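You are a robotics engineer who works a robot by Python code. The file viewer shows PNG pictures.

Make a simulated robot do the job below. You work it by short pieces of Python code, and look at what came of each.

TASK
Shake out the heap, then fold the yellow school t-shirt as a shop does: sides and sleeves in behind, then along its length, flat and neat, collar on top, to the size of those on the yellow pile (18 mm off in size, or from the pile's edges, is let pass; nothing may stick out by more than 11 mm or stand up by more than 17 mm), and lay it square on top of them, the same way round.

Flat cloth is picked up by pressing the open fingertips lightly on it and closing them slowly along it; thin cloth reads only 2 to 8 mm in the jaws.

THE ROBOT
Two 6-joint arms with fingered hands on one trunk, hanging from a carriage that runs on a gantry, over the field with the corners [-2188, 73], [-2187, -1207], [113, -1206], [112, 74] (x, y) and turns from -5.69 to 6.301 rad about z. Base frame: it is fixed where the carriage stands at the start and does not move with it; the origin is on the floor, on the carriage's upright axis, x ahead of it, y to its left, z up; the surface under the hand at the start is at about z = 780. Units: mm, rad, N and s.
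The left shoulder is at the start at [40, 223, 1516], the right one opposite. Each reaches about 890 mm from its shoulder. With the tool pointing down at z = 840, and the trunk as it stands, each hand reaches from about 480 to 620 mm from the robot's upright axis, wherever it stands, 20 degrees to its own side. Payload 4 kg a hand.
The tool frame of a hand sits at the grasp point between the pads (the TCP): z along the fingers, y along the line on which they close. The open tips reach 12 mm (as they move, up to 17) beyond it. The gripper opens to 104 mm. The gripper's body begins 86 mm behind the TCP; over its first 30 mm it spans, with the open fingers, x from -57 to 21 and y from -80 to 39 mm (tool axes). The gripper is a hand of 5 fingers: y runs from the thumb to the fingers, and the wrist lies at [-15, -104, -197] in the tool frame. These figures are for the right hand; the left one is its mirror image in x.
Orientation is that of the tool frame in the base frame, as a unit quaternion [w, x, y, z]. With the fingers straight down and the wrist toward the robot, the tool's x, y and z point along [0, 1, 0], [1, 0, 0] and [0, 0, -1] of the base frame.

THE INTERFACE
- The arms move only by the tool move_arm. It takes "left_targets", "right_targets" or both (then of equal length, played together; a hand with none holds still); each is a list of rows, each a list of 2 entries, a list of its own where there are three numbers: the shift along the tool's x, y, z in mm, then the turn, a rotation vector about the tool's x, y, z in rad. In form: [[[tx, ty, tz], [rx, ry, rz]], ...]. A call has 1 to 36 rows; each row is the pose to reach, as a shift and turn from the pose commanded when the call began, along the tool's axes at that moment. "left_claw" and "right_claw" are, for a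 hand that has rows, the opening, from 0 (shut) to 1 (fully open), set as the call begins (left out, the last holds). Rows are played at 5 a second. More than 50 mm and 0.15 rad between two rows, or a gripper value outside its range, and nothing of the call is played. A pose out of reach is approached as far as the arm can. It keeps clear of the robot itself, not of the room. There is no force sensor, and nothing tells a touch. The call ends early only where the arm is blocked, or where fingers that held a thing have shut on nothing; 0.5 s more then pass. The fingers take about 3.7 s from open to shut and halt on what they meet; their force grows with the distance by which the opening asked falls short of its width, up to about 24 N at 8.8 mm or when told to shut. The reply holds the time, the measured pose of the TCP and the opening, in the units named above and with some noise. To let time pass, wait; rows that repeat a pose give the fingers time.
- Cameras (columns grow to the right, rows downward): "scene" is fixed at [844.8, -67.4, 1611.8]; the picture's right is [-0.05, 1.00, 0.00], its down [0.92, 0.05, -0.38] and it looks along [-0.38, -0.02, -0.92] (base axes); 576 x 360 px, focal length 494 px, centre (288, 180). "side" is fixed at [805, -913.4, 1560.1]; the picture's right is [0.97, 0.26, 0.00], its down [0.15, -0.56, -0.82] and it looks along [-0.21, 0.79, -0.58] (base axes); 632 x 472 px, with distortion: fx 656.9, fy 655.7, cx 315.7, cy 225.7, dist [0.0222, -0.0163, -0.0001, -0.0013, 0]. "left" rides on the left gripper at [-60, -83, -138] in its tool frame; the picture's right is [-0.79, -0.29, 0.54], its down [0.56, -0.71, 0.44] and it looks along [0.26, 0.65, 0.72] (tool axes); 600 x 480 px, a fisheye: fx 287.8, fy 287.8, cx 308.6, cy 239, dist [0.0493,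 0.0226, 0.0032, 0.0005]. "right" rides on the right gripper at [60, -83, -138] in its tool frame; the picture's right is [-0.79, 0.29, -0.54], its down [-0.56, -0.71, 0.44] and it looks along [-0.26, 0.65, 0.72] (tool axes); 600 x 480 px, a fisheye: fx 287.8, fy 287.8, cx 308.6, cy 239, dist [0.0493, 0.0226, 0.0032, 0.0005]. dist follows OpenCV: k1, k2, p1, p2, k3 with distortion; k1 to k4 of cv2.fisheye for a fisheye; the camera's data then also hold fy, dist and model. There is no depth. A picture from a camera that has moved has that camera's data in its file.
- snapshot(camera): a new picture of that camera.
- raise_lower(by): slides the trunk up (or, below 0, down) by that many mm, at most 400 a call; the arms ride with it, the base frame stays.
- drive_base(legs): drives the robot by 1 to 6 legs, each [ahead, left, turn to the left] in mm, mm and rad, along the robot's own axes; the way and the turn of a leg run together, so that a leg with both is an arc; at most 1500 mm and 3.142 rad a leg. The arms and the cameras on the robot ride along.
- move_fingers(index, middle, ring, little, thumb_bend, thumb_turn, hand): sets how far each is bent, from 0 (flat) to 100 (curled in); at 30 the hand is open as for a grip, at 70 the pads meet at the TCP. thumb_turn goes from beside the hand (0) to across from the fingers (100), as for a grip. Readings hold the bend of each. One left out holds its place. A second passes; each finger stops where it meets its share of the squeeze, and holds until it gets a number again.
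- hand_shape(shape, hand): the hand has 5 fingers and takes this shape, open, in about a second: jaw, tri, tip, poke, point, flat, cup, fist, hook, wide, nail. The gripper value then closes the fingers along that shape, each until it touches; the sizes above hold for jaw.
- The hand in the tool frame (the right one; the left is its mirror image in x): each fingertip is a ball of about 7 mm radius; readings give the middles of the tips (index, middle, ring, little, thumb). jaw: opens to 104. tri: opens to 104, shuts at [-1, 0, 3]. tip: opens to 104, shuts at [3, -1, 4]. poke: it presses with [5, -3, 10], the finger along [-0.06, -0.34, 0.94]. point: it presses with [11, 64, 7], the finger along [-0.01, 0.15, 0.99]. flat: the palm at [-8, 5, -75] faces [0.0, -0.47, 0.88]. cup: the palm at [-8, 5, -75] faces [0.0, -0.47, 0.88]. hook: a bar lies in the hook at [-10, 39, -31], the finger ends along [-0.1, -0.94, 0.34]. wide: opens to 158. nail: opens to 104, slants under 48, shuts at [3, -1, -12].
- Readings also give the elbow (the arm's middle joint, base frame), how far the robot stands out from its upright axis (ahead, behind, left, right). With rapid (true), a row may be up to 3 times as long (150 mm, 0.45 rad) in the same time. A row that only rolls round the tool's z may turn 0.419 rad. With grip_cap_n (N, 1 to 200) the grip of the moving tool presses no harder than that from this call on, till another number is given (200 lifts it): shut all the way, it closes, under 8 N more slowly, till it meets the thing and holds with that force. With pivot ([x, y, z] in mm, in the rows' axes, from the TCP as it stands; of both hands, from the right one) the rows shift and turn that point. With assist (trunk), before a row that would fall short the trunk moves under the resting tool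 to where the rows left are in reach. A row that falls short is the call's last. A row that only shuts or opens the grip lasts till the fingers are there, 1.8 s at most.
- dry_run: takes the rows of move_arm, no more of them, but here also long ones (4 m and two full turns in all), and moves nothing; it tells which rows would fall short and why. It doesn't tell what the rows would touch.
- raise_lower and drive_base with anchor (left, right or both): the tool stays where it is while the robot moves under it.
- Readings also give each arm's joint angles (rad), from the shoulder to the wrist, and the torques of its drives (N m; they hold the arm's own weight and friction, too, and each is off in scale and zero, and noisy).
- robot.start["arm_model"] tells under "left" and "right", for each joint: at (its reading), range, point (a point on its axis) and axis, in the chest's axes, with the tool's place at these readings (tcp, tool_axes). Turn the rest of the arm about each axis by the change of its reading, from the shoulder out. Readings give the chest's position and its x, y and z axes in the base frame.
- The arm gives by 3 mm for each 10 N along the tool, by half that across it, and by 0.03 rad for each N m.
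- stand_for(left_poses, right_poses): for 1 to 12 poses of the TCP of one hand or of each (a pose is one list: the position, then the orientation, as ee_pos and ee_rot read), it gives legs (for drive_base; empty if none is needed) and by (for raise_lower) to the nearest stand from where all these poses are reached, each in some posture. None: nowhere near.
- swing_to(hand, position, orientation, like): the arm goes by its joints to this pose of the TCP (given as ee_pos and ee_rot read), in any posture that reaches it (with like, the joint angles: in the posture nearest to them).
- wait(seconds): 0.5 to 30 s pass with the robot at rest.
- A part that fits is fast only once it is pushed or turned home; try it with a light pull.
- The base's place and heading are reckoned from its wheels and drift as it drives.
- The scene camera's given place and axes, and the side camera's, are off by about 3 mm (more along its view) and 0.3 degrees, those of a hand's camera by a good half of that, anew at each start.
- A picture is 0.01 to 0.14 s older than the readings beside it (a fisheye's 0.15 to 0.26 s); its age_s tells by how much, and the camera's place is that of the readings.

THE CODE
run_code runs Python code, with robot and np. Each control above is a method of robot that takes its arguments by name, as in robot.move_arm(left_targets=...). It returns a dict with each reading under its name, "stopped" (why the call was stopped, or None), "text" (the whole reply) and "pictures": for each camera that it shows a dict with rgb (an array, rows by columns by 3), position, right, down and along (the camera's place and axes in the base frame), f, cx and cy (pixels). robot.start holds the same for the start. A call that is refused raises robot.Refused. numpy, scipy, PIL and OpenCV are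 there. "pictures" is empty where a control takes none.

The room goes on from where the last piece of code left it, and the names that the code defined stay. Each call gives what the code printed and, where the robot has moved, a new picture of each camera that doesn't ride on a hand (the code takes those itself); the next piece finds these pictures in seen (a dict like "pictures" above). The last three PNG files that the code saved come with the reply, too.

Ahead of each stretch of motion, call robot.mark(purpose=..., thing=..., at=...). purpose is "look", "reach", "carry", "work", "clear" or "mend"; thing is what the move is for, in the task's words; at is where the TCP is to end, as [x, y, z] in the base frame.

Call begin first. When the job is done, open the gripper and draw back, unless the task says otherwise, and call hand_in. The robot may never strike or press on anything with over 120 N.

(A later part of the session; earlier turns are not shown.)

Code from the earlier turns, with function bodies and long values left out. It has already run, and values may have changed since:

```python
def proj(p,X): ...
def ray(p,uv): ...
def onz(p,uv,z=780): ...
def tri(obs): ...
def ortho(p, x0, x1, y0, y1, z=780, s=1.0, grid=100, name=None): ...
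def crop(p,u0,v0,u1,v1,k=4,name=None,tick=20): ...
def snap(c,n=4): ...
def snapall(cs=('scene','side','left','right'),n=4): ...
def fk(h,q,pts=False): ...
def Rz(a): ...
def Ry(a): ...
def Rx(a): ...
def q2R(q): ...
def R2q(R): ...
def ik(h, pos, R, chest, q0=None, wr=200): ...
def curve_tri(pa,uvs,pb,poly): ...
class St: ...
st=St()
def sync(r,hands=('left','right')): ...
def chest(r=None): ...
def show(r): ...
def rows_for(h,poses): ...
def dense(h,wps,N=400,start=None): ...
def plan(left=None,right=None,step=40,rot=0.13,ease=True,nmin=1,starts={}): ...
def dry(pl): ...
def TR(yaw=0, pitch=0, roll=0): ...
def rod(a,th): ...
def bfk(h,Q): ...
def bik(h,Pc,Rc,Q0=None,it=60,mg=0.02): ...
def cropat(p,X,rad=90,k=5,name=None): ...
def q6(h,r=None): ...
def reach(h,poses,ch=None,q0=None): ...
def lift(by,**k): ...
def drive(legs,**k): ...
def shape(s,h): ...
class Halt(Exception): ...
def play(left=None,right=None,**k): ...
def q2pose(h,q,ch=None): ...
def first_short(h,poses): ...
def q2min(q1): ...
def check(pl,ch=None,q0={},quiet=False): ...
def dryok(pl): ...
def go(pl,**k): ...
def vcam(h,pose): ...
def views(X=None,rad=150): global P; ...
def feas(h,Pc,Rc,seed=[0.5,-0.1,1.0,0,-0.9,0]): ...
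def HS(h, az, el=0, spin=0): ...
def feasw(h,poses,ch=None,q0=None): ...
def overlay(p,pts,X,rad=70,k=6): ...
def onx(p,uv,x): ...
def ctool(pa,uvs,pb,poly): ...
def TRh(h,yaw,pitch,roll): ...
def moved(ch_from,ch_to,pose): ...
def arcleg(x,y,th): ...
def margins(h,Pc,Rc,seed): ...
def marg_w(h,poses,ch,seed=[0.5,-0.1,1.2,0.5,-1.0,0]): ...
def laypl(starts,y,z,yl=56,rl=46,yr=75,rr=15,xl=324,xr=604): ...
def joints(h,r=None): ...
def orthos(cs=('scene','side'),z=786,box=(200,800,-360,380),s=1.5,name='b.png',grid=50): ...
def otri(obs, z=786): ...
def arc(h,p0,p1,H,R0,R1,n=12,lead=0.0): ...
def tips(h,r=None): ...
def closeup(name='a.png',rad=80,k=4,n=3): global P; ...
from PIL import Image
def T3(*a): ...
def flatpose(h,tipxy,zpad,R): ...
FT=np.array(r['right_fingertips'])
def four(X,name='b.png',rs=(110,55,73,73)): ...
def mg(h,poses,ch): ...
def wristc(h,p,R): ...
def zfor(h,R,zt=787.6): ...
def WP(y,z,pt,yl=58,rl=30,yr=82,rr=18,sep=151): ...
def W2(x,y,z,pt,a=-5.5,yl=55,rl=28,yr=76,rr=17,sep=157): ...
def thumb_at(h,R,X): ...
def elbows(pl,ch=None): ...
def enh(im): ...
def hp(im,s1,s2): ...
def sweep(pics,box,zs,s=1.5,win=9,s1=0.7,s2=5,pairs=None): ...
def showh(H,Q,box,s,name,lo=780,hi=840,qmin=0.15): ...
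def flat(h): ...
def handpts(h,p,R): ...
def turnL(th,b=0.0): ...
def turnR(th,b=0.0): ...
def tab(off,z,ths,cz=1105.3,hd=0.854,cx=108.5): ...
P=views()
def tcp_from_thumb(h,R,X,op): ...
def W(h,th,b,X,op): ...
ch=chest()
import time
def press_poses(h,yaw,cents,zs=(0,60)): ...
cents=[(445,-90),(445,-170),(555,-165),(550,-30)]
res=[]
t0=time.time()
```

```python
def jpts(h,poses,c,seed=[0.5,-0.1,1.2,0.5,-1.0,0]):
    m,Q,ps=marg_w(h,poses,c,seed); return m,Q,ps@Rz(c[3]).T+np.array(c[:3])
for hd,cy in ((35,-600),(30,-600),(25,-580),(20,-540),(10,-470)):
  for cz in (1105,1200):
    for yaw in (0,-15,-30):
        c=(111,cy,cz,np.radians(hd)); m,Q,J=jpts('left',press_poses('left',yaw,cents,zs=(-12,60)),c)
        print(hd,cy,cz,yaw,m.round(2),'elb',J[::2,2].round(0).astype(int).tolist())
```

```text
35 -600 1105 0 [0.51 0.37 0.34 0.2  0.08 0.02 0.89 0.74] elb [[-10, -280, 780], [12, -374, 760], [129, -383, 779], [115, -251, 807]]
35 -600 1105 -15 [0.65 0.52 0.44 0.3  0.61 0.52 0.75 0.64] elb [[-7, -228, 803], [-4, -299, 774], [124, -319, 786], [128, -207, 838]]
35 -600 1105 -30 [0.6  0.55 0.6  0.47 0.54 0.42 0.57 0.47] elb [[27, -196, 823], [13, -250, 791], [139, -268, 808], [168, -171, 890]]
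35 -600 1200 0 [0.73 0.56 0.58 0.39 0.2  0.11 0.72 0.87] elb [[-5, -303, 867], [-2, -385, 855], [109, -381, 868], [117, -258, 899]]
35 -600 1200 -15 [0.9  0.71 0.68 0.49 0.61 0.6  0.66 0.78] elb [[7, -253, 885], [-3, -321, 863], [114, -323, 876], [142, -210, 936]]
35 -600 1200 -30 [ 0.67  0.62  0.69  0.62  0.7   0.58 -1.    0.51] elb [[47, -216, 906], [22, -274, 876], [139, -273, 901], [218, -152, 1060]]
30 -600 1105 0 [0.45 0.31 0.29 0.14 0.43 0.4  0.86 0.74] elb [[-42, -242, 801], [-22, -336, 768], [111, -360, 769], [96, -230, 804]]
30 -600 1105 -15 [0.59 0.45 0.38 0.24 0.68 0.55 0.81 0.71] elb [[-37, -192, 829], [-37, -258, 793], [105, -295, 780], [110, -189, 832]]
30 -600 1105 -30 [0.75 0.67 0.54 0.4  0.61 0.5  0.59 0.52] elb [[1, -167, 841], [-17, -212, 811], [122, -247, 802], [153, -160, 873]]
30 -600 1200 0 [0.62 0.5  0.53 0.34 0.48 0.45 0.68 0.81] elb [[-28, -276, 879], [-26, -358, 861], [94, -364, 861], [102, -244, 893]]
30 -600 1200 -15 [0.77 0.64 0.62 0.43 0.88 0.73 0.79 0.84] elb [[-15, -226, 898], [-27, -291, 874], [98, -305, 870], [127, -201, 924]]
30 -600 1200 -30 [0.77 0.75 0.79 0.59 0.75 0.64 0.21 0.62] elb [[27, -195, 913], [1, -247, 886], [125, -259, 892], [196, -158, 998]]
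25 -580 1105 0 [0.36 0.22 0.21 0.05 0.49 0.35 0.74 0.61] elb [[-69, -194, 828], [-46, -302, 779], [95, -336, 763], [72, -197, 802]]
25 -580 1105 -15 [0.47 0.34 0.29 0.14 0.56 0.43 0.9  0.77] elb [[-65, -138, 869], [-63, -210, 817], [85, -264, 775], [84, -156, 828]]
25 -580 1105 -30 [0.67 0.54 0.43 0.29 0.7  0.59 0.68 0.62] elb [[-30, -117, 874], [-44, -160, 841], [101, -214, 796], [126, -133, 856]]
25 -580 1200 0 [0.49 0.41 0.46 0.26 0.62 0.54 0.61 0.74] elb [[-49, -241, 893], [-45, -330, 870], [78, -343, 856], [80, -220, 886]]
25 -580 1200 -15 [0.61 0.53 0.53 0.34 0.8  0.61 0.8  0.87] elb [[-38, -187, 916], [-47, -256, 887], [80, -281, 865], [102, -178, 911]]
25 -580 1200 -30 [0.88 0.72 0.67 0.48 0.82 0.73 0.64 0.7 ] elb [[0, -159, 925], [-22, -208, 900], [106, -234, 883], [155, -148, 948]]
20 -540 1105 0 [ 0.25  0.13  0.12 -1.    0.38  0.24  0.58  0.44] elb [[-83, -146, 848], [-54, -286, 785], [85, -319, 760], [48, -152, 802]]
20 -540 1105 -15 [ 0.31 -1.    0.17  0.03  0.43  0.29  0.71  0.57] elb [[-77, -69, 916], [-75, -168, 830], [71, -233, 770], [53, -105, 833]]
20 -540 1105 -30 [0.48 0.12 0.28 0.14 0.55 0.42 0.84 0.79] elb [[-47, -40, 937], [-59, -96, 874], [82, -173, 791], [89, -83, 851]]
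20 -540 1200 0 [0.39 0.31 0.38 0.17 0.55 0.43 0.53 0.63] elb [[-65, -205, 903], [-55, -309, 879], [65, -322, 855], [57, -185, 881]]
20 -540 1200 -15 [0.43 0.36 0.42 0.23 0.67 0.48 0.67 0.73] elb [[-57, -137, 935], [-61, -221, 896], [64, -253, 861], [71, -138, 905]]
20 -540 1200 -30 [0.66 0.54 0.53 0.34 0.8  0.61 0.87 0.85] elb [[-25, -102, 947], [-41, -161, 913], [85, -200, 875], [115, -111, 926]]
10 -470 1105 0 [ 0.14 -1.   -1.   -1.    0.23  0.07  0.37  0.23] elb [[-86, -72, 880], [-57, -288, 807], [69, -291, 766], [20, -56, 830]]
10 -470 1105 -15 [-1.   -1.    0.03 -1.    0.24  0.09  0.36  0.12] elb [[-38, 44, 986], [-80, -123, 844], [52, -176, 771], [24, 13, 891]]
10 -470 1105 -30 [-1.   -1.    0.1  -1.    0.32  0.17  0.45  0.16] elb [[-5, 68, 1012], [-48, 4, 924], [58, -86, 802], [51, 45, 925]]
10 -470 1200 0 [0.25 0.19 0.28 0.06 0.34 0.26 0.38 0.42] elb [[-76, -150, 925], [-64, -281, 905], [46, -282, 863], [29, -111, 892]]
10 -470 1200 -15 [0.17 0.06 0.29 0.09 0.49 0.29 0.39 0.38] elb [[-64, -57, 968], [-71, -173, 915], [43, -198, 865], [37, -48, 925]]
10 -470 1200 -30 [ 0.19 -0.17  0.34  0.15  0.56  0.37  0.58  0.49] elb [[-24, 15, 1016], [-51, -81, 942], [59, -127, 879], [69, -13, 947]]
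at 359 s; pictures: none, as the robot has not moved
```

```python
robot.mark(purpose='reach',thing='yellow school t-shirt',at=[400,-80,850])
lift(95)
drive([arcleg(111,-600,np.radians(35))])
flat('left')
views()
orthos(('scene','side'),z=805,box=(340,660,-280,120),s=2.6,name='b.png',grid=50)
```

```text
t 361.1 stopped None chest [ 111.4   -597.6   1200.5      0.883]
  left [416.4  47.8 965.3] err [0. 0. 0.] rot err 0.000 w 31.5 q [ 0.47  0.09  0.    1.66  0.7  -0.88  0.48] elb [56.0, -265.0, 908.0]
  right [601.2  43.8 972.6] err [0. 0. 0.] rot err 0.000 w 33.1 q [ 1.04 -0.29  0.    0.78  0.5  -0.72 -0.56] elb [425.1, -414.0, 1060.0]
t 362.7 stopped None chest [ 111.5   -599.8   1200.5      0.609]
  left [579.6 -60.6 966.1] err [0. 0. 0.] rot err 0.000 w 31.5 q [ 0.47  0.09  0.    1.66  0.7  -0.88  0.48] elb [148.0, -264.0, 908.0]
  right [ 756.3 -114.1  973.6] err [0. 0. 0.] rot err 0.000 w 33.1 q [ 1.04 -0.29  0.    0.78  0.5  -0.72 -0.56] elb [462.0, -508.0, 1060.0]
left flat [2.0, 2.0, 5.0, 10.0, 73.0, 5.0] [[-14.4, 94.4, -22.9], [9.8, 103.5, -17.0], [34.8, 91.5, -20.0], [57.7, 69.1, -31.8], [-43.4, 53.8, -44.3]] 96.1
at 365 s; pictures: scene, side, a.png, b.png
```

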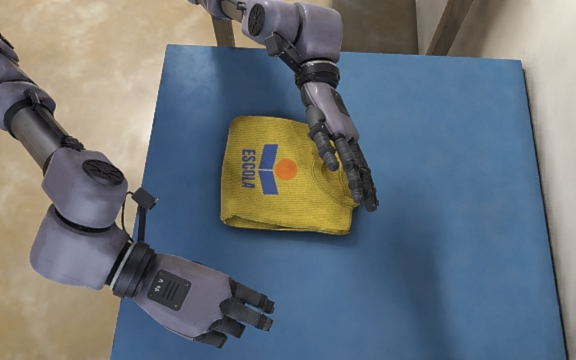

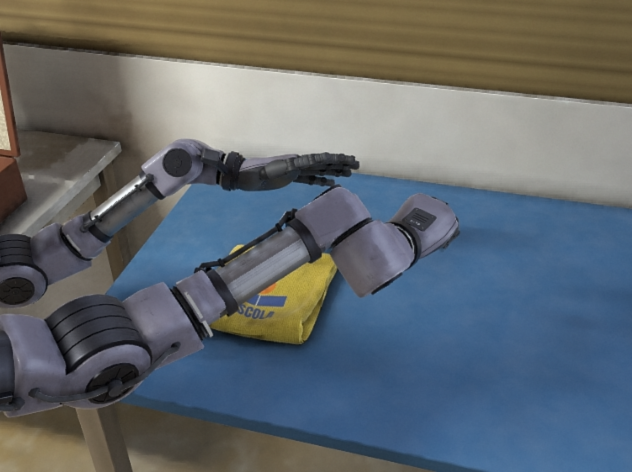

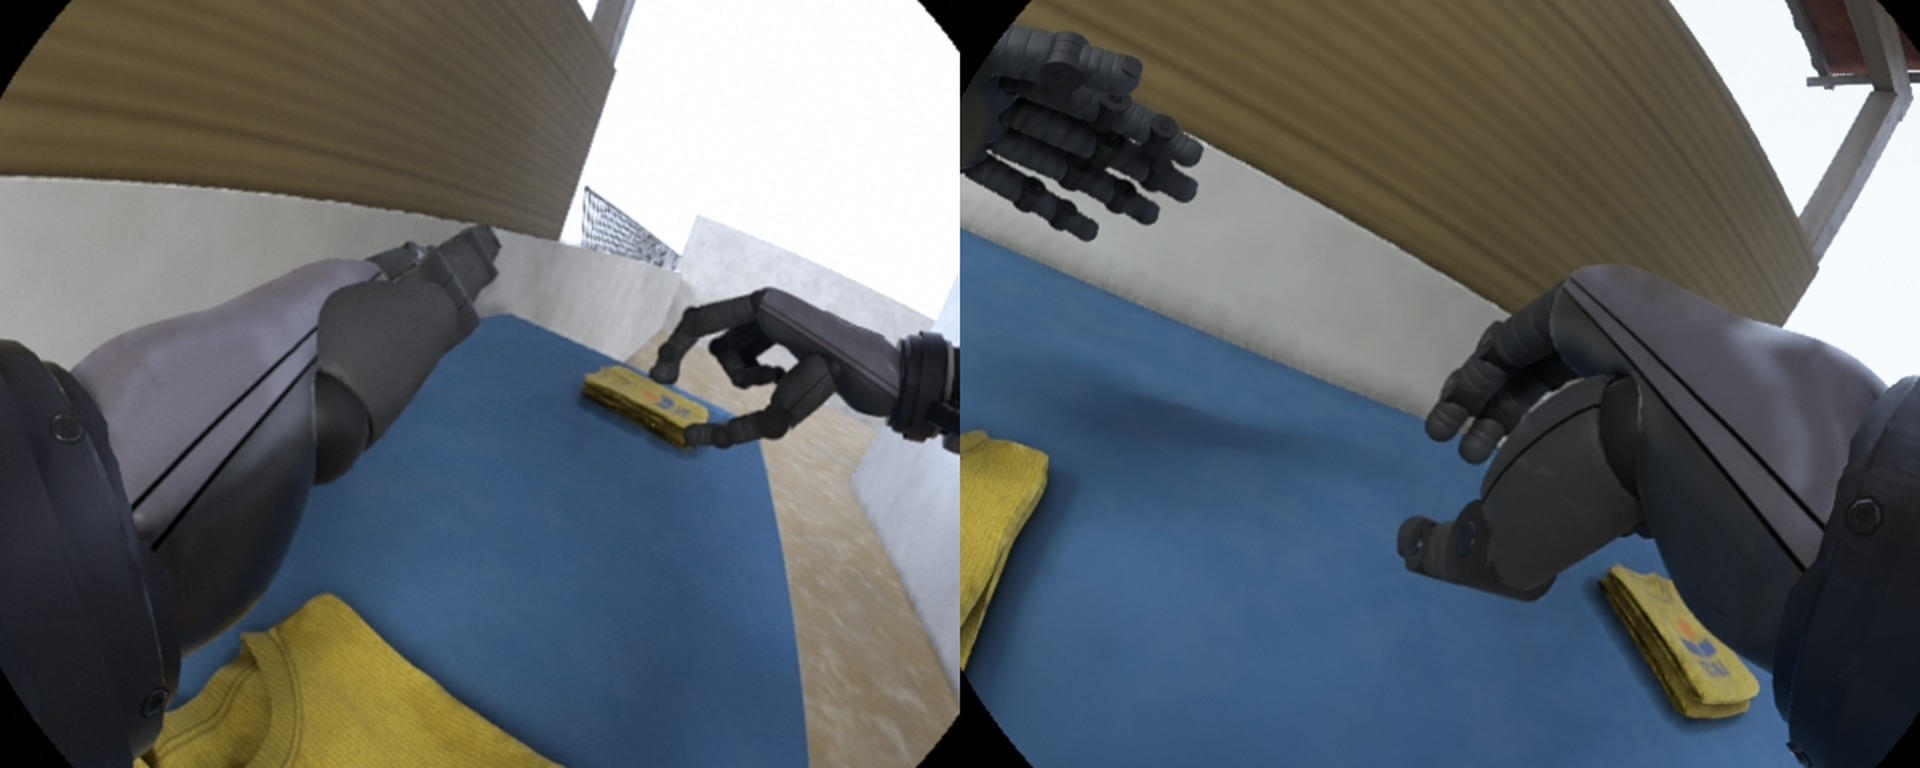

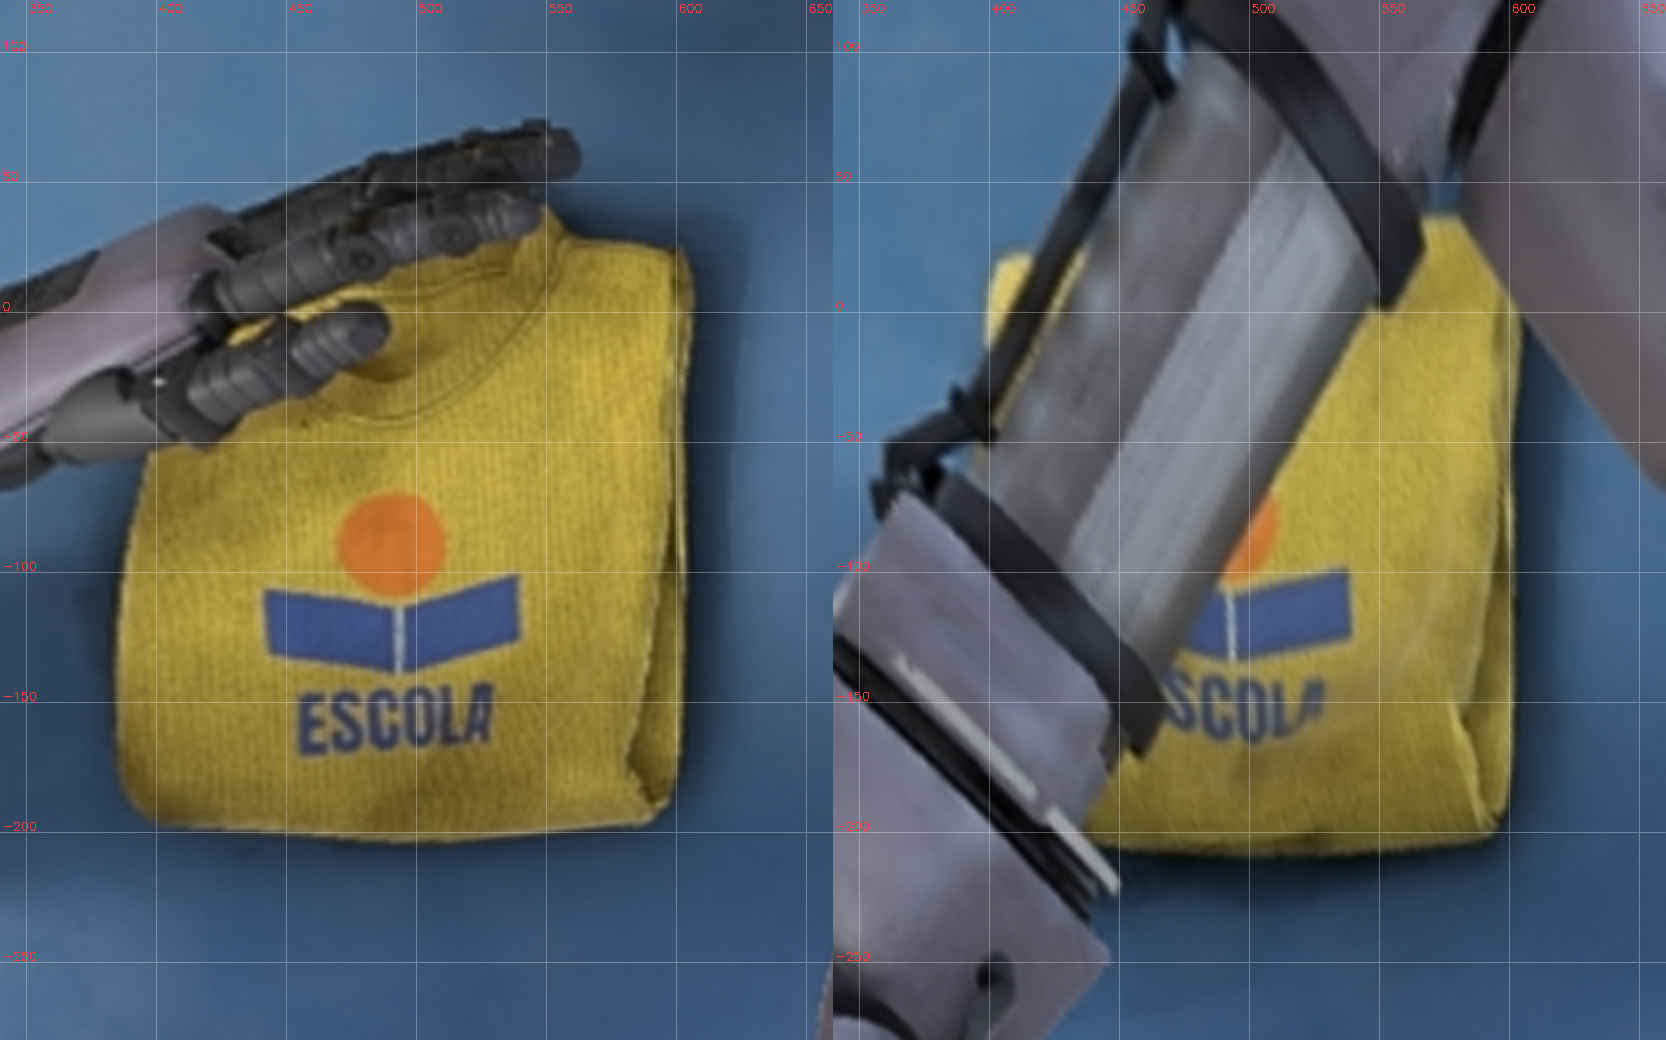

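```python
P45=P
ch=chest()
for p in [(720,-470,930),(680,-420,900),(640,-400,900),(700,-380,900)]:
    print(p,[[round(float(mg('right',[(np.array(p,float),TRh('right',yaw,pit,0))],ch)[0]),2) for yaw in (80,95,110)] for pit in (20,35,45)])
RP=TRh('left',-15,21,0)
for t in [(492,-98),(490,-175),(600,-178),(600,-30)]:
    p,R,T=flatpose('left',t,0,RP); print(p.round(),T.round().tolist())
```

```text
(720, -470, 930) [[0.58, 0.48, 0.29], [0.56, 0.76, 0.47], [0.59, 0.83, 0.54]]
(680, -420, 900) [[0.54, 0.45, 0.3], [0.54, 0.71, 0.5], [0.56, 0.76, 0.59]]
(640, -400, 900) [[0.47, 0.4, 0.28], [0.45, 0.59, 0.51], [0.47, 0.63, 0.63]]
(700, -380, 900) [[0.55, 0.45, 0.31], [0.67, 0.7, 0.48], [0.69, 0.84, 0.56]]
[401. -84. 731.] [[474.0, -119.0, 788.0], [492.0, -98.0, 787.0], [488.0, -71.0, 788.0], [470.0, -42.0, 787.0], [425.0, -133.0, 796.0]]
[ 399. -161.  731.] [[472.0, -196.0, 788.0], [490.0, -175.0, 787.0], [486.0, -148.0, 788.0], [468.0, -119.0, 787.0], [423.0, -210.0, 796.0]]
[ 509. -164.  731.] [[582.0, -199.0, 788.0], [600.0, -178.0, 787.0], [596.0, -151.0, 788.0], [578.0, -122.0, 787.0], [533.0, -213.0, 796.0]]
[509. -16. 731.] [[582.0, -51.0, 788.0], [600.0, -30.0, 787.0], [596.0, -3.0, 788.0], [578.0, 26.0, 787.0], [533.0, -65.0, 796.0]]
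at 365 s; pictures: none, as the robot has not moved
```

```python
robot.mark(purpose='work',thing='yellow school t-shirt',at=[405,-86,725])
fp=lambda t,z,R=RP: flatpose('left',t,z,R)[:2]
pl=plan(left=[(np.array([470,-75,880.]),TRh('left',-5,25,25)),fp((488,-100),85),fp((488,-100),50)],right=[(np.array([750,-250,965.]),TRh('right',80,30,0)),(np.array([715,-370,935.]),TRh('right',100,33,0)),(np.array([700,-400,925.]),TRh('right',105,35,0))],step=45,rot=0.14)
elbows(pl)
r=go(pl)
L=[fp((492,-100),38),fp((497,-100),26),fp((501,-100),15),fp((502,-100),5),fp((502,-100),-4),fp((502,-100),-10),fp((502,-100),-10),fp((502,-100),-10)]
r=go(dict(left=L))
views()
orthos(('scene','side'),z=800,box=(340,660,-280,120),s=2.6,name='b.png',grid=50)
print(st.r['left_bend'],np.round(tips('left')))
```

```text
left elbow [[137, -255, 908], [118, -239, 909], [103, -224, 913], [92, -211, 917], [86, -201, 923], [83, -193, 927], [84, -188, 932], [64, -192, 924], [28, -201, 914], [-3, -214, 906], [-7, -230, 897], [-5, -236, 894]]
right elbow [[461, -513, 1050], [460, -523, 1034], [460, -533, 1020], [460, -543, 1008], [461, -554, 998], [463, -565, 989], [465, -576, 980], [473, -603, 967], [480, -644, 951], [487, -685, 941], [492, -718, 937], [493, -735, 937]]
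left n 12 maxerr 0.0  body 0.37@0 lim 0.53 |q5| 0.90 dq 0.16 elb y<-188 z>894 wr y<33 z>928 end [ 0.14  0.42  1.78  1.15 -1.16 -0.82]
right n 12 maxerr 0.0  body 0.12@0 lim 0.13 |q5| 0.77 dq 0.20 elb y<-513 z>937 wr y<-318 z>1027 end [ 0.55  0.31  1.58  1.43 -1.46 -0.93]
t 367.4 stopped None chest [ 111.2   -599.5   1200.5      0.609]
  left [396.2 -86.5 781.8] err [-0.5 -0.4  0.4] rot err 0.006 w 36.9 q [ 0.13  0.43  0.    1.78  1.16 -1.16 -0.81] elb [-6.0, -236.0, 894.0]
  right [ 699.7 -400.1  925.2] err [-0.3 -0.1  0.2] rot err 0.001 w 33.1 q [ 0.55  0.31  0.    1.58  1.43 -1.45 -0.93] elb [493.0, -735.0, 936.0]
left n 8 maxerr 0.0  body 0.52@6 lim 0.74 |q5| 1.11 dq 0.04 elb y<-241 z>885 wr y<-28 z>868 end [ 0.17  0.33  1.58  1.14 -1.11 -0.99]
t 369.0 stopped None chest [ 111.5   -598.8   1200.6      0.609]
  left [413.3 -84.9 730.5] err [2.6 1.2 9.1] rot err 0.038 w 37.2 q [ 0.16  0.35  0.    1.6   1.18 -1.09 -1.  ] elb [17.0, -251.0, 886.0]
  right [ 700.  -399.1  925. ] err [0.  0.9 0. ] rot err 0.003 w 33.1 q [ 0.55  0.31  0.    1.58  1.43 -1.45 -0.93] elb [493.0, -735.0, 936.0]
[0.0, 0.0, 0.0, 2.0, 72.0, 0.0] [[ 486. -120.  791.]
 [ 504.  -99.  793.]
 [ 435. -132.  796.]]
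at 369 s; pictures: scene, side, a.png, b.png
```

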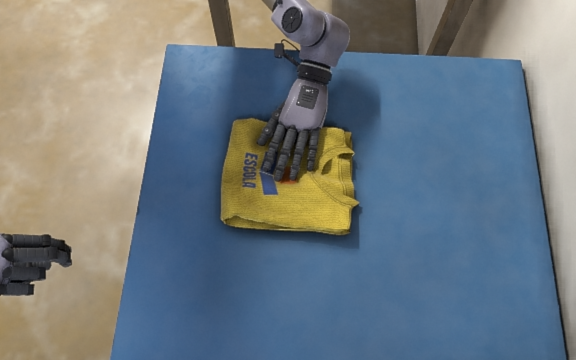

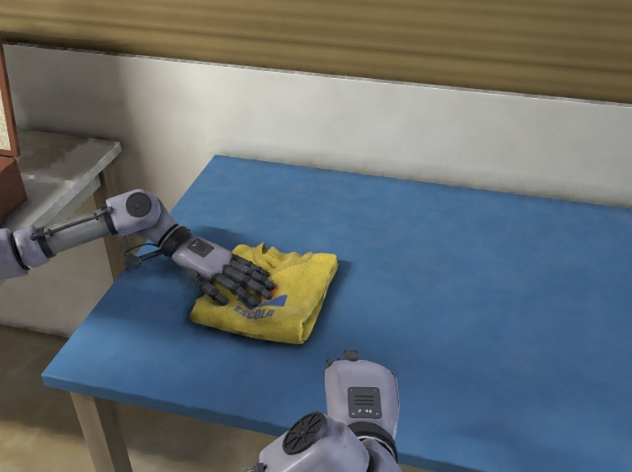

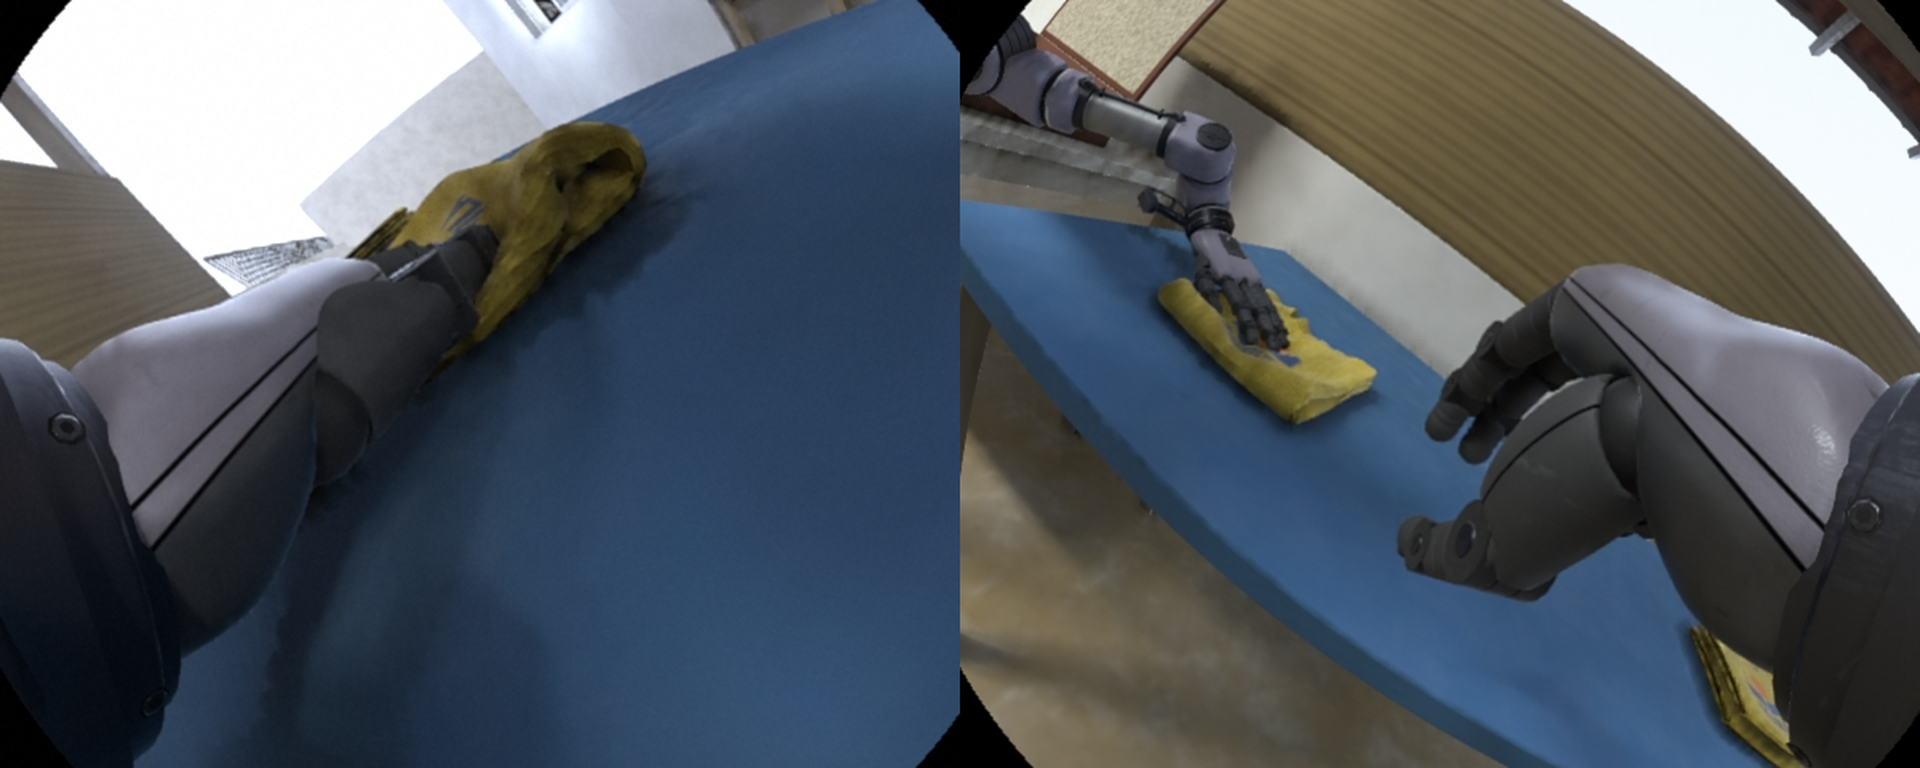

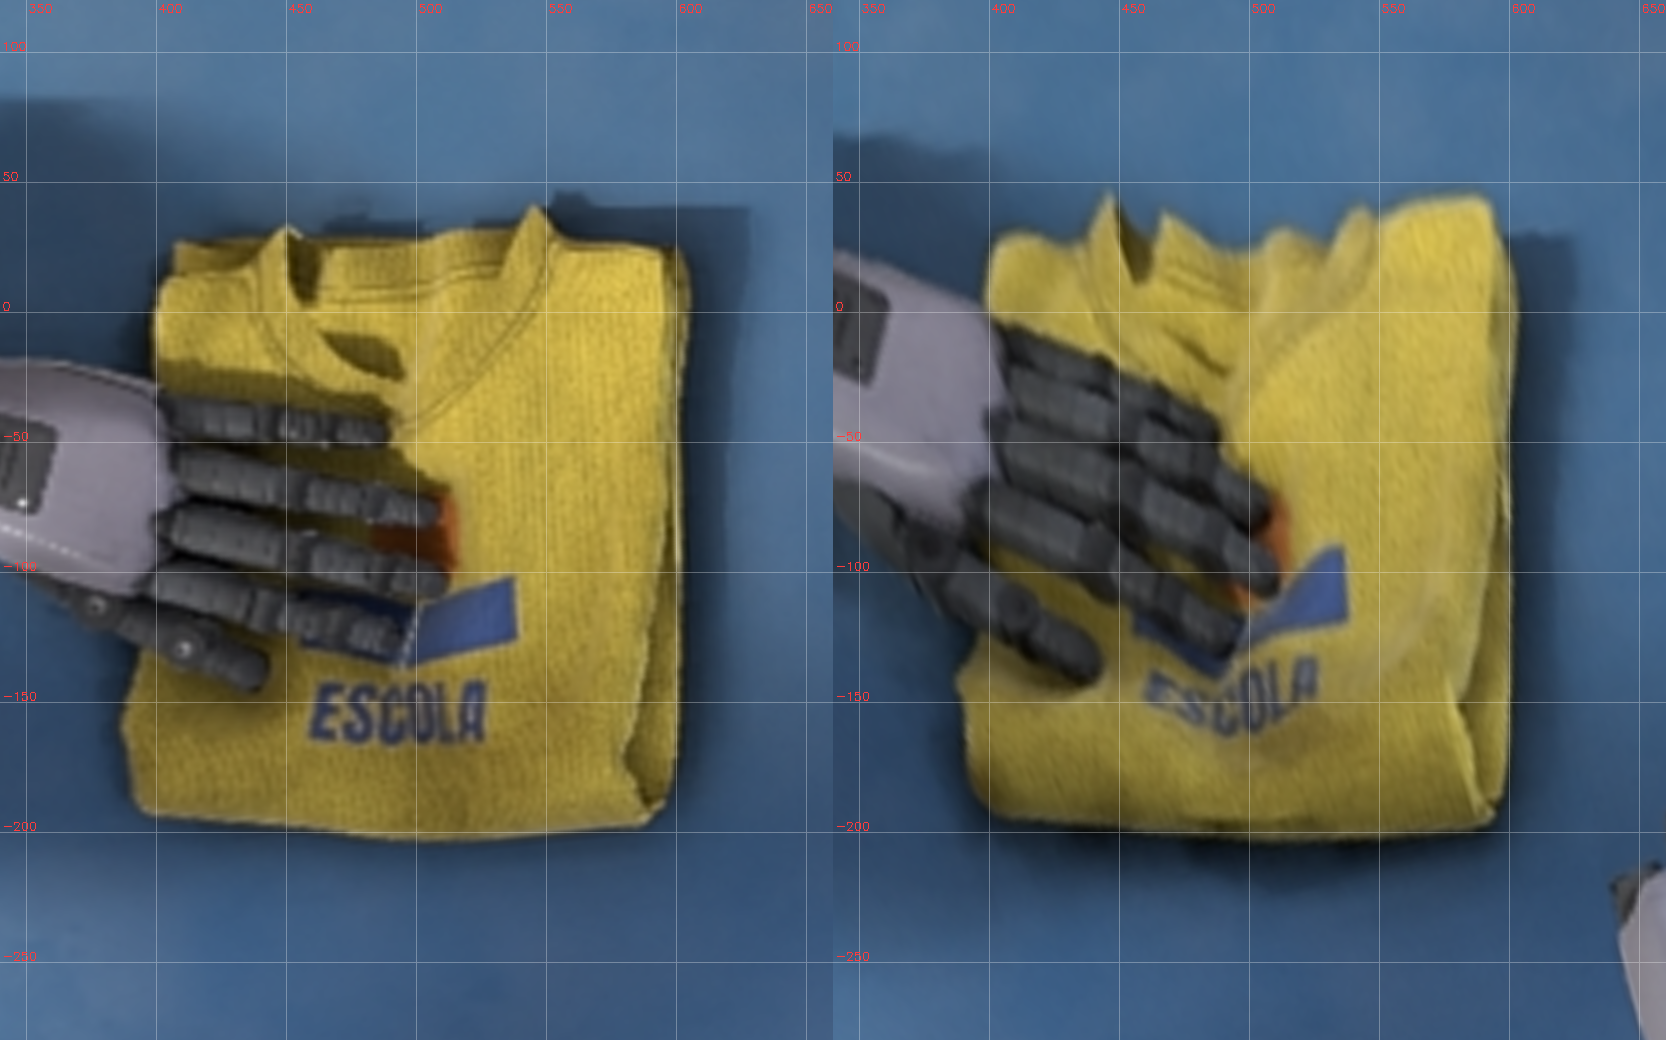

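```python
robot.mark(purpose='work',thing='yellow school t-shirt',at=[400,-168,725])
L=[fp((501,-100),6),fp((499,-103),30),fp((492,-125),54),fp((484,-160),60),fp((480,-184),52)]
r=go(dict(left=L))
views()
orthos(('scene','side'),z=800,box=(340,660,-280,120),s=2.6,name='b.png',grid=50)
Image.fromarray(np.asarray(cropat(P['right'],np.array([500,-90,800.]),90,8))).save('c.png')
```

```text
left n 5 maxerr 0.0  body 0.45@4 lim 0.48 |q5| 1.13 dq 0.14 elb y<-246 z>868 wr y<-28 z>884 end [-0.03  0.26  2.03  0.95 -1.2  -0.73]
t 370.6 stopped None chest [ 111.4   -599.2   1200.5      0.609]
  left [ 388.7 -169.7  784.3] err [0.  0.4 0.9] rot err 0.005 w 36.9 q [-0.03  0.26  0.    2.03  0.95 -1.2  -0.72] elb [-17.0, -308.0, 868.0]
  right [ 699.9 -399.5  925.5] err [-0.1  0.5  0.5] rot err 0.003 w 33.1 q [ 0.55  0.31  0.    1.58  1.43 -1.45 -0.93] elb [493.0, -735.0, 936.0]
at 371 s; pictures: scene, side, a.png, b.png, c.png
```

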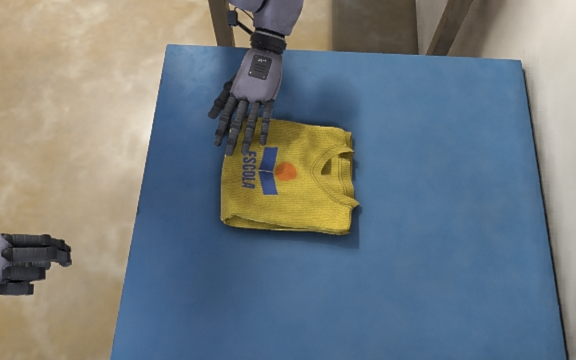

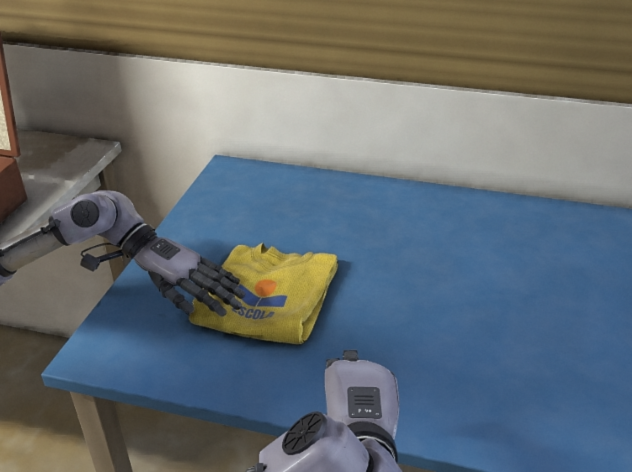

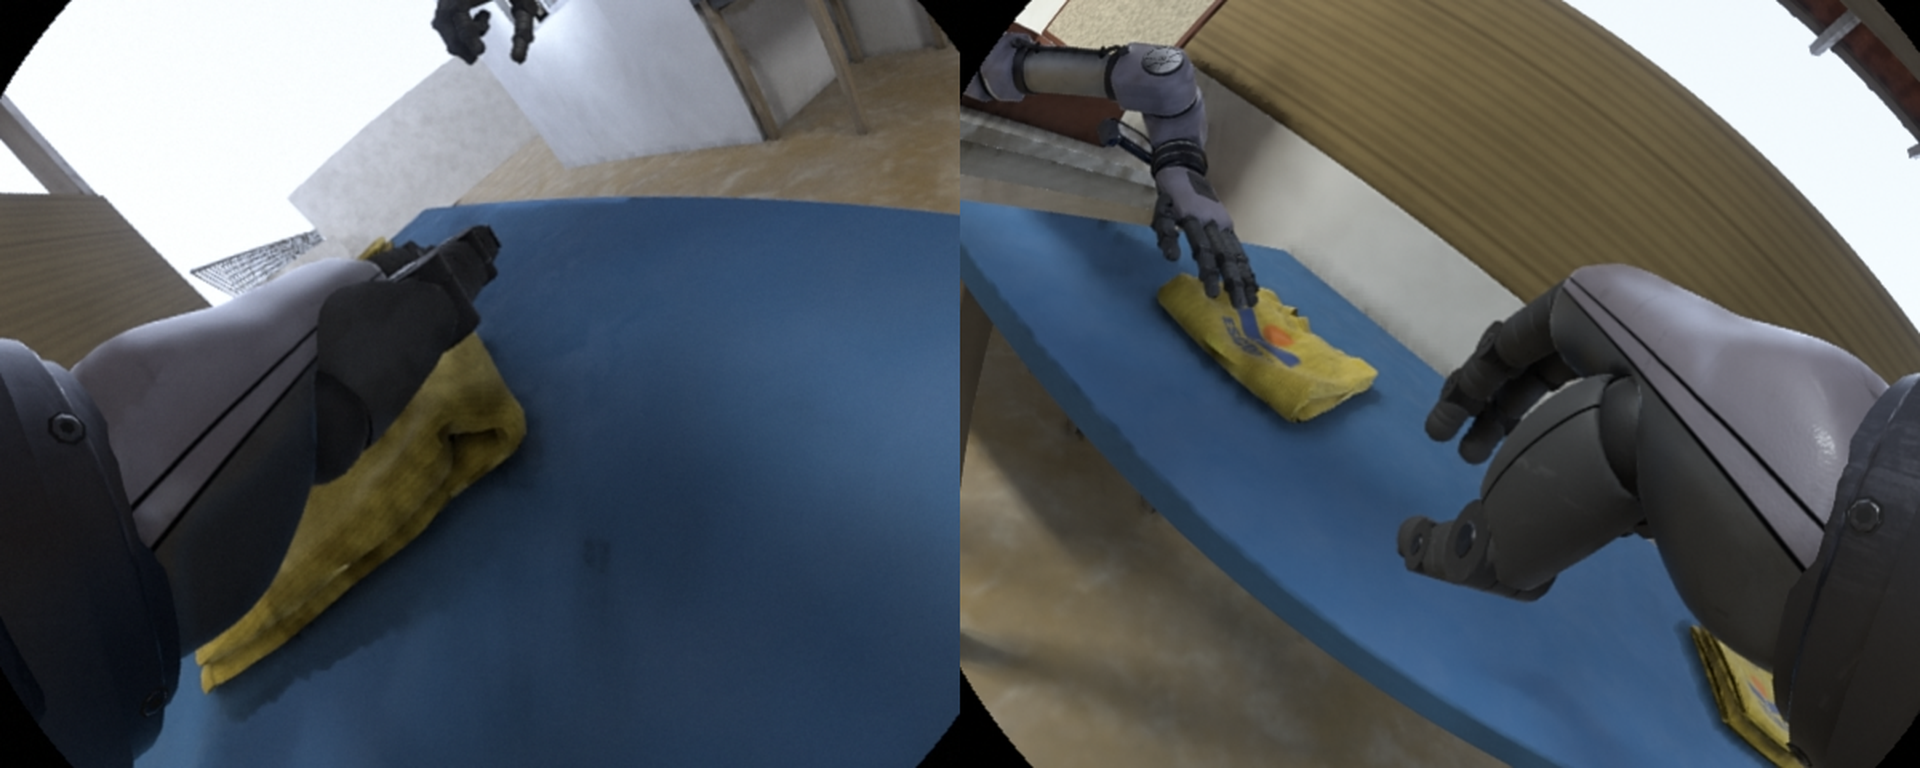

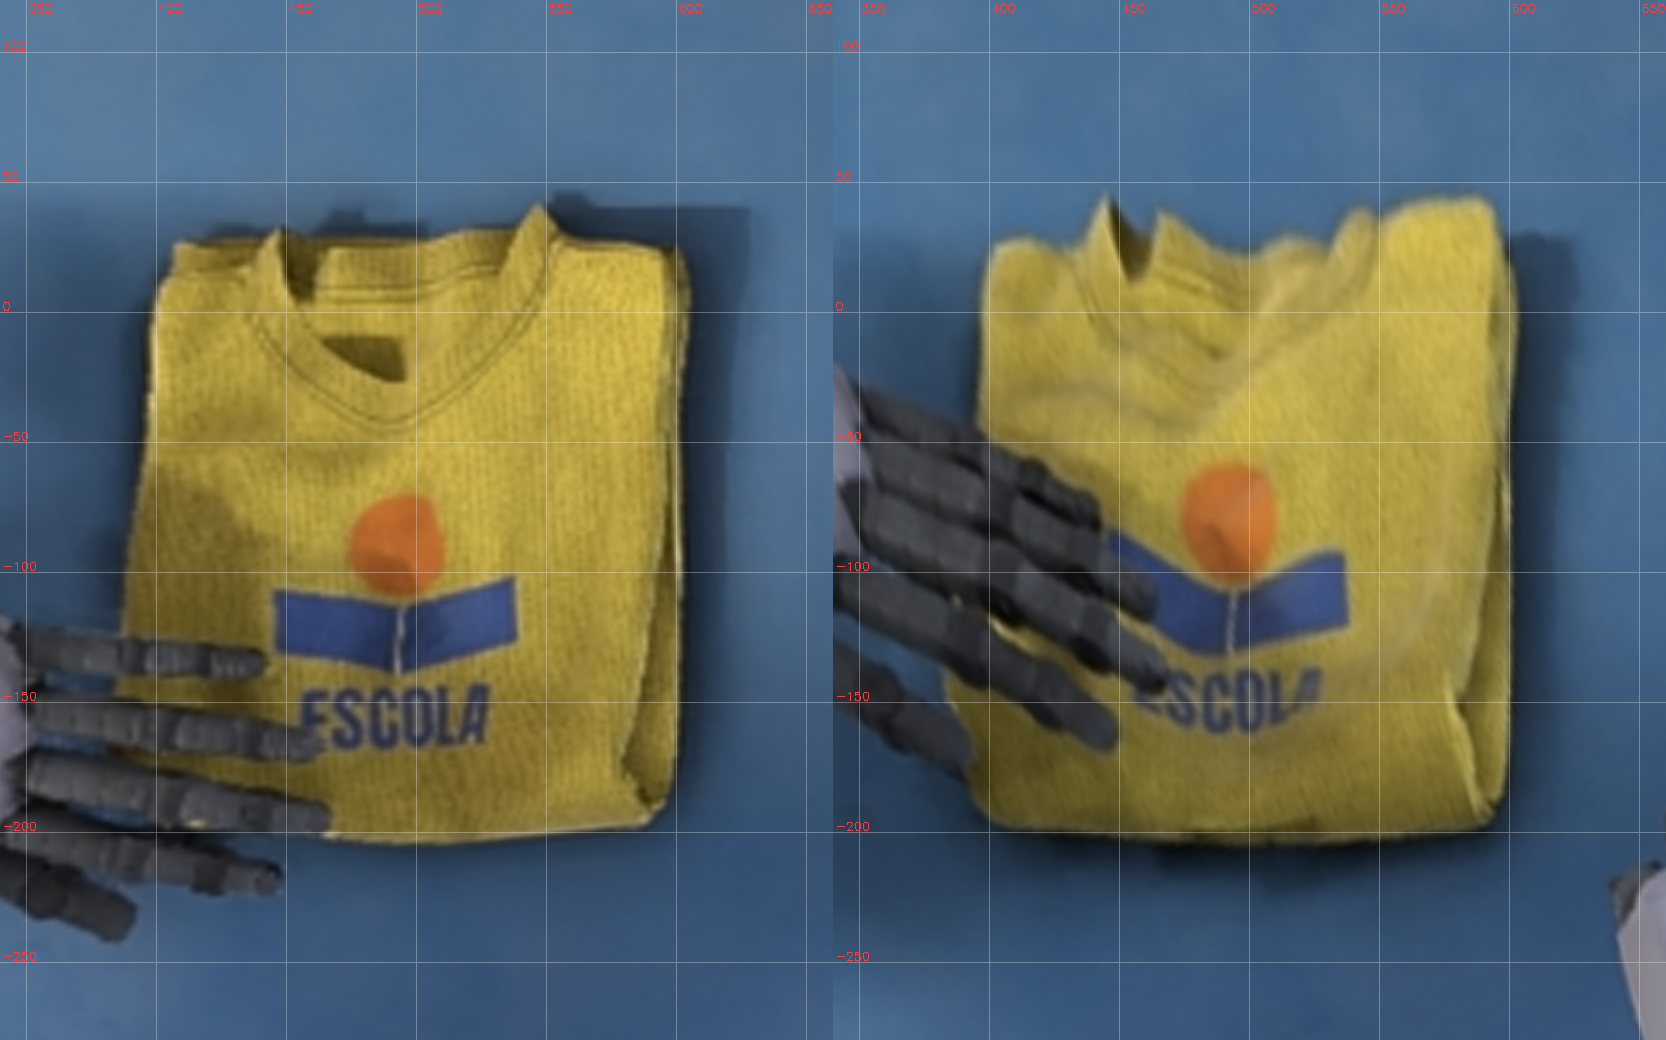

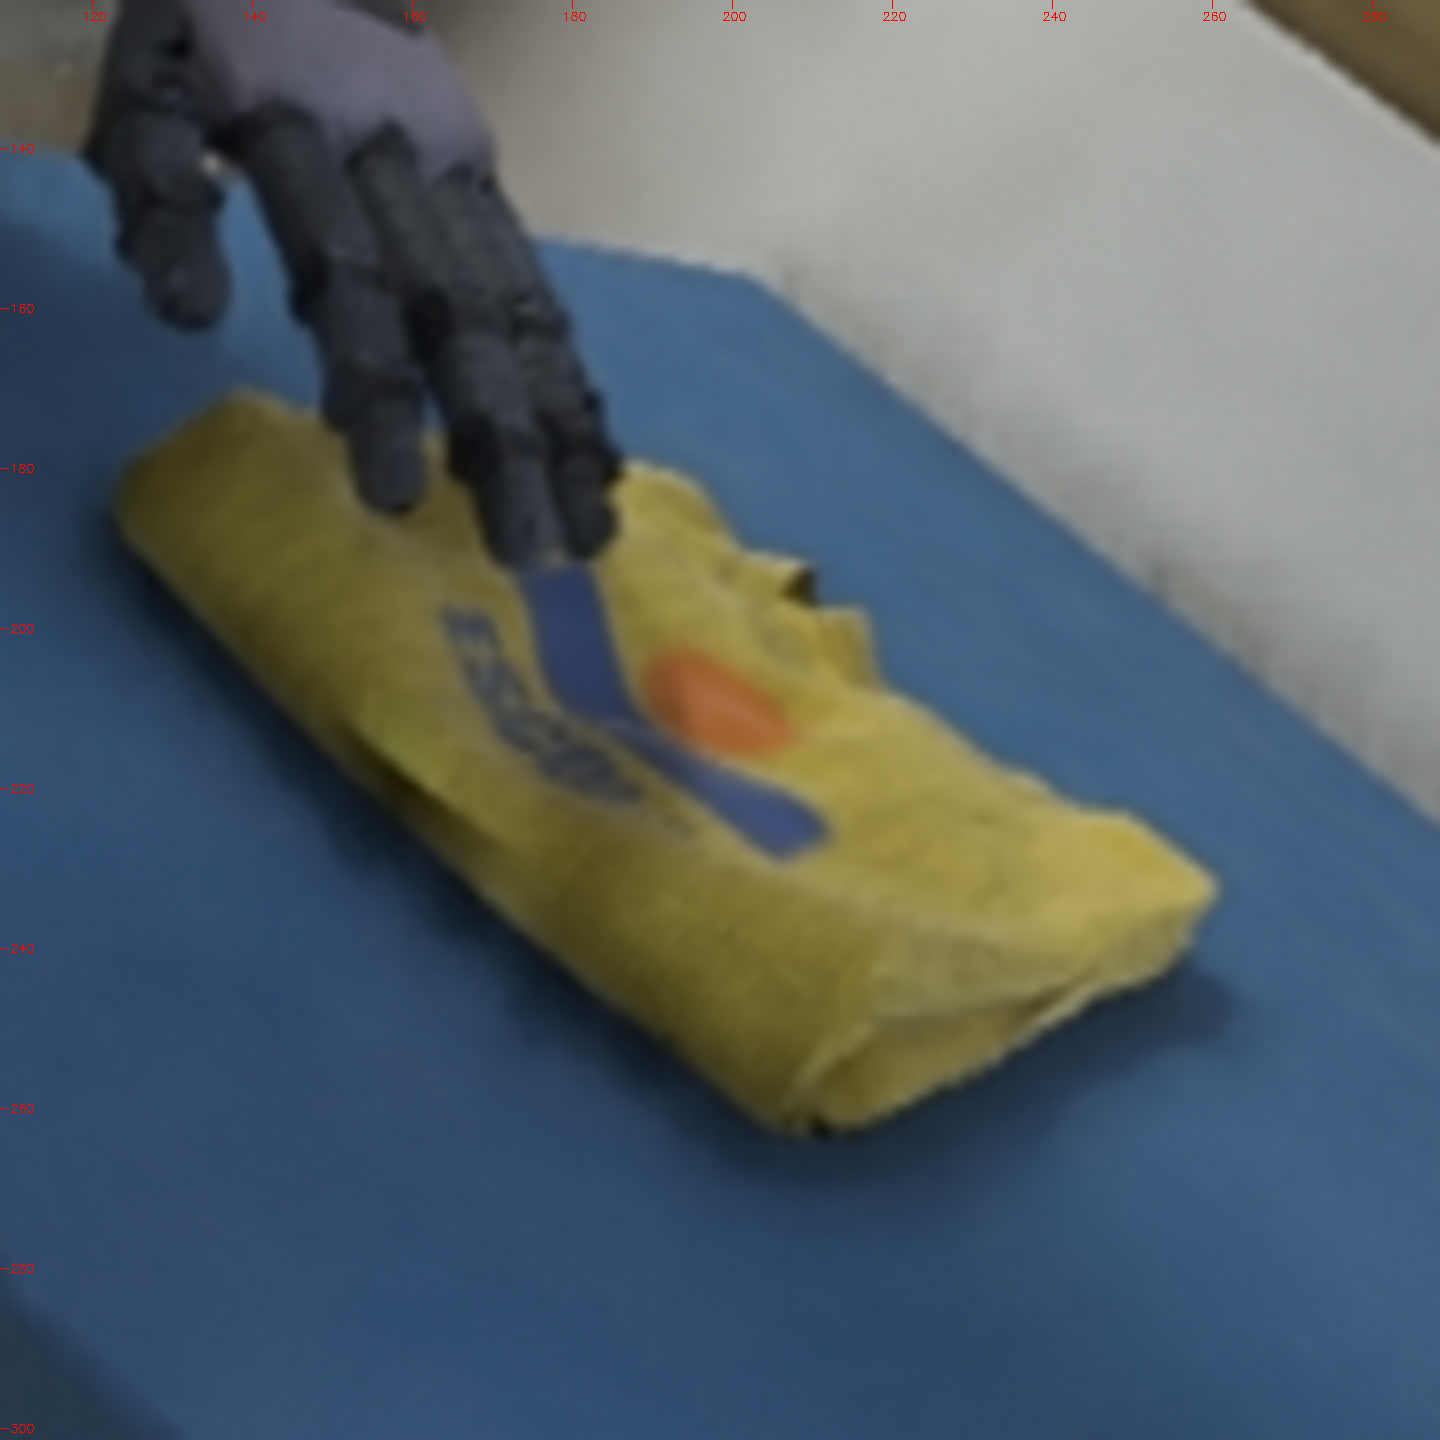

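```python
L=[fp((484,-185),40),fp((489,-186),28),fp((493,-187),16),fp((495,-188),5),fp((495,-188),-4),fp((495,-188),-11),fp((495,-188),-11),fp((495,-188),-11)]
r=go(dict(left=L))
views(); P46=P
orthos(('scene','side'),z=790,box=(340,660,-280,120),s=2.4,name='c.png',grid=50)
robot.mark(purpose='work',thing='yellow school t-shirt',at=[525,-172,725])
L=[fp((495,-188),5),fp((498,-188),30),fp((520,-188),54),fp((560,-188),62),fp((595,-188),60),fp((610,-188),52)]
r=go(dict(left=L))
views()
orthos(('scene','side'),z=800,box=(340,660,-280,120),s=2.6,name='b.png',grid=50)
```

```text
left n 8 maxerr 0.0  body 0.37@5 lim 0.52 |q5| 1.13 dq 0.04 elb y<-313 z>862 wr y<-113 z>867 end [-0.01  0.18  1.83  0.94 -1.13 -0.91]
t 372.3 stopped None chest [ 111.4   -599.    1200.6      0.609]
  left [ 405.4 -173.2  727.4] err [1.7 0.9 7. ] rot err 0.036 w 36.9 q [-0.02  0.18  0.    1.86  0.96 -1.1  -0.92] elb [-1.0, -329.0, 862.0]
  right [ 699.9 -399.3  925.1] err [-0.1  0.7  0.1] rot err 0.003 w 33.1 q [ 0.55  0.31  0.    1.58  1.43 -1.45 -0.93] elb [493.0, -735.0, 936.0]
left n 6 maxerr 0.0  body 0.16@5 lim 0.36 |q5| 1.15 dq 0.11 elb y<-322 z>862 wr y<-116 z>883 end [ 0.29 -0.04  1.67  0.71 -1.27 -0.84]
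t 374.5 stopped None chest [ 111.3   -599.5   1200.5      0.609]
  left [ 518.3 -173.6  783.7] err [-0.4  0.5  0.3] rot err 0.005 w 36.9 q [ 0.29 -0.04  0.    1.68  0.7  -1.26 -0.84] elb [129.0, -333.0, 880.0]
  right [ 699.8 -399.9  925.3] err [-0.2  0.1  0.3] rot err 0.003 w 33.1 q [ 0.55  0.31  0.    1.58  1.43 -1.45 -0.93] elb [493.0, -735.0, 936.0]
at 375 s; pictures: scene, side, c.png, a.png, b.png
```

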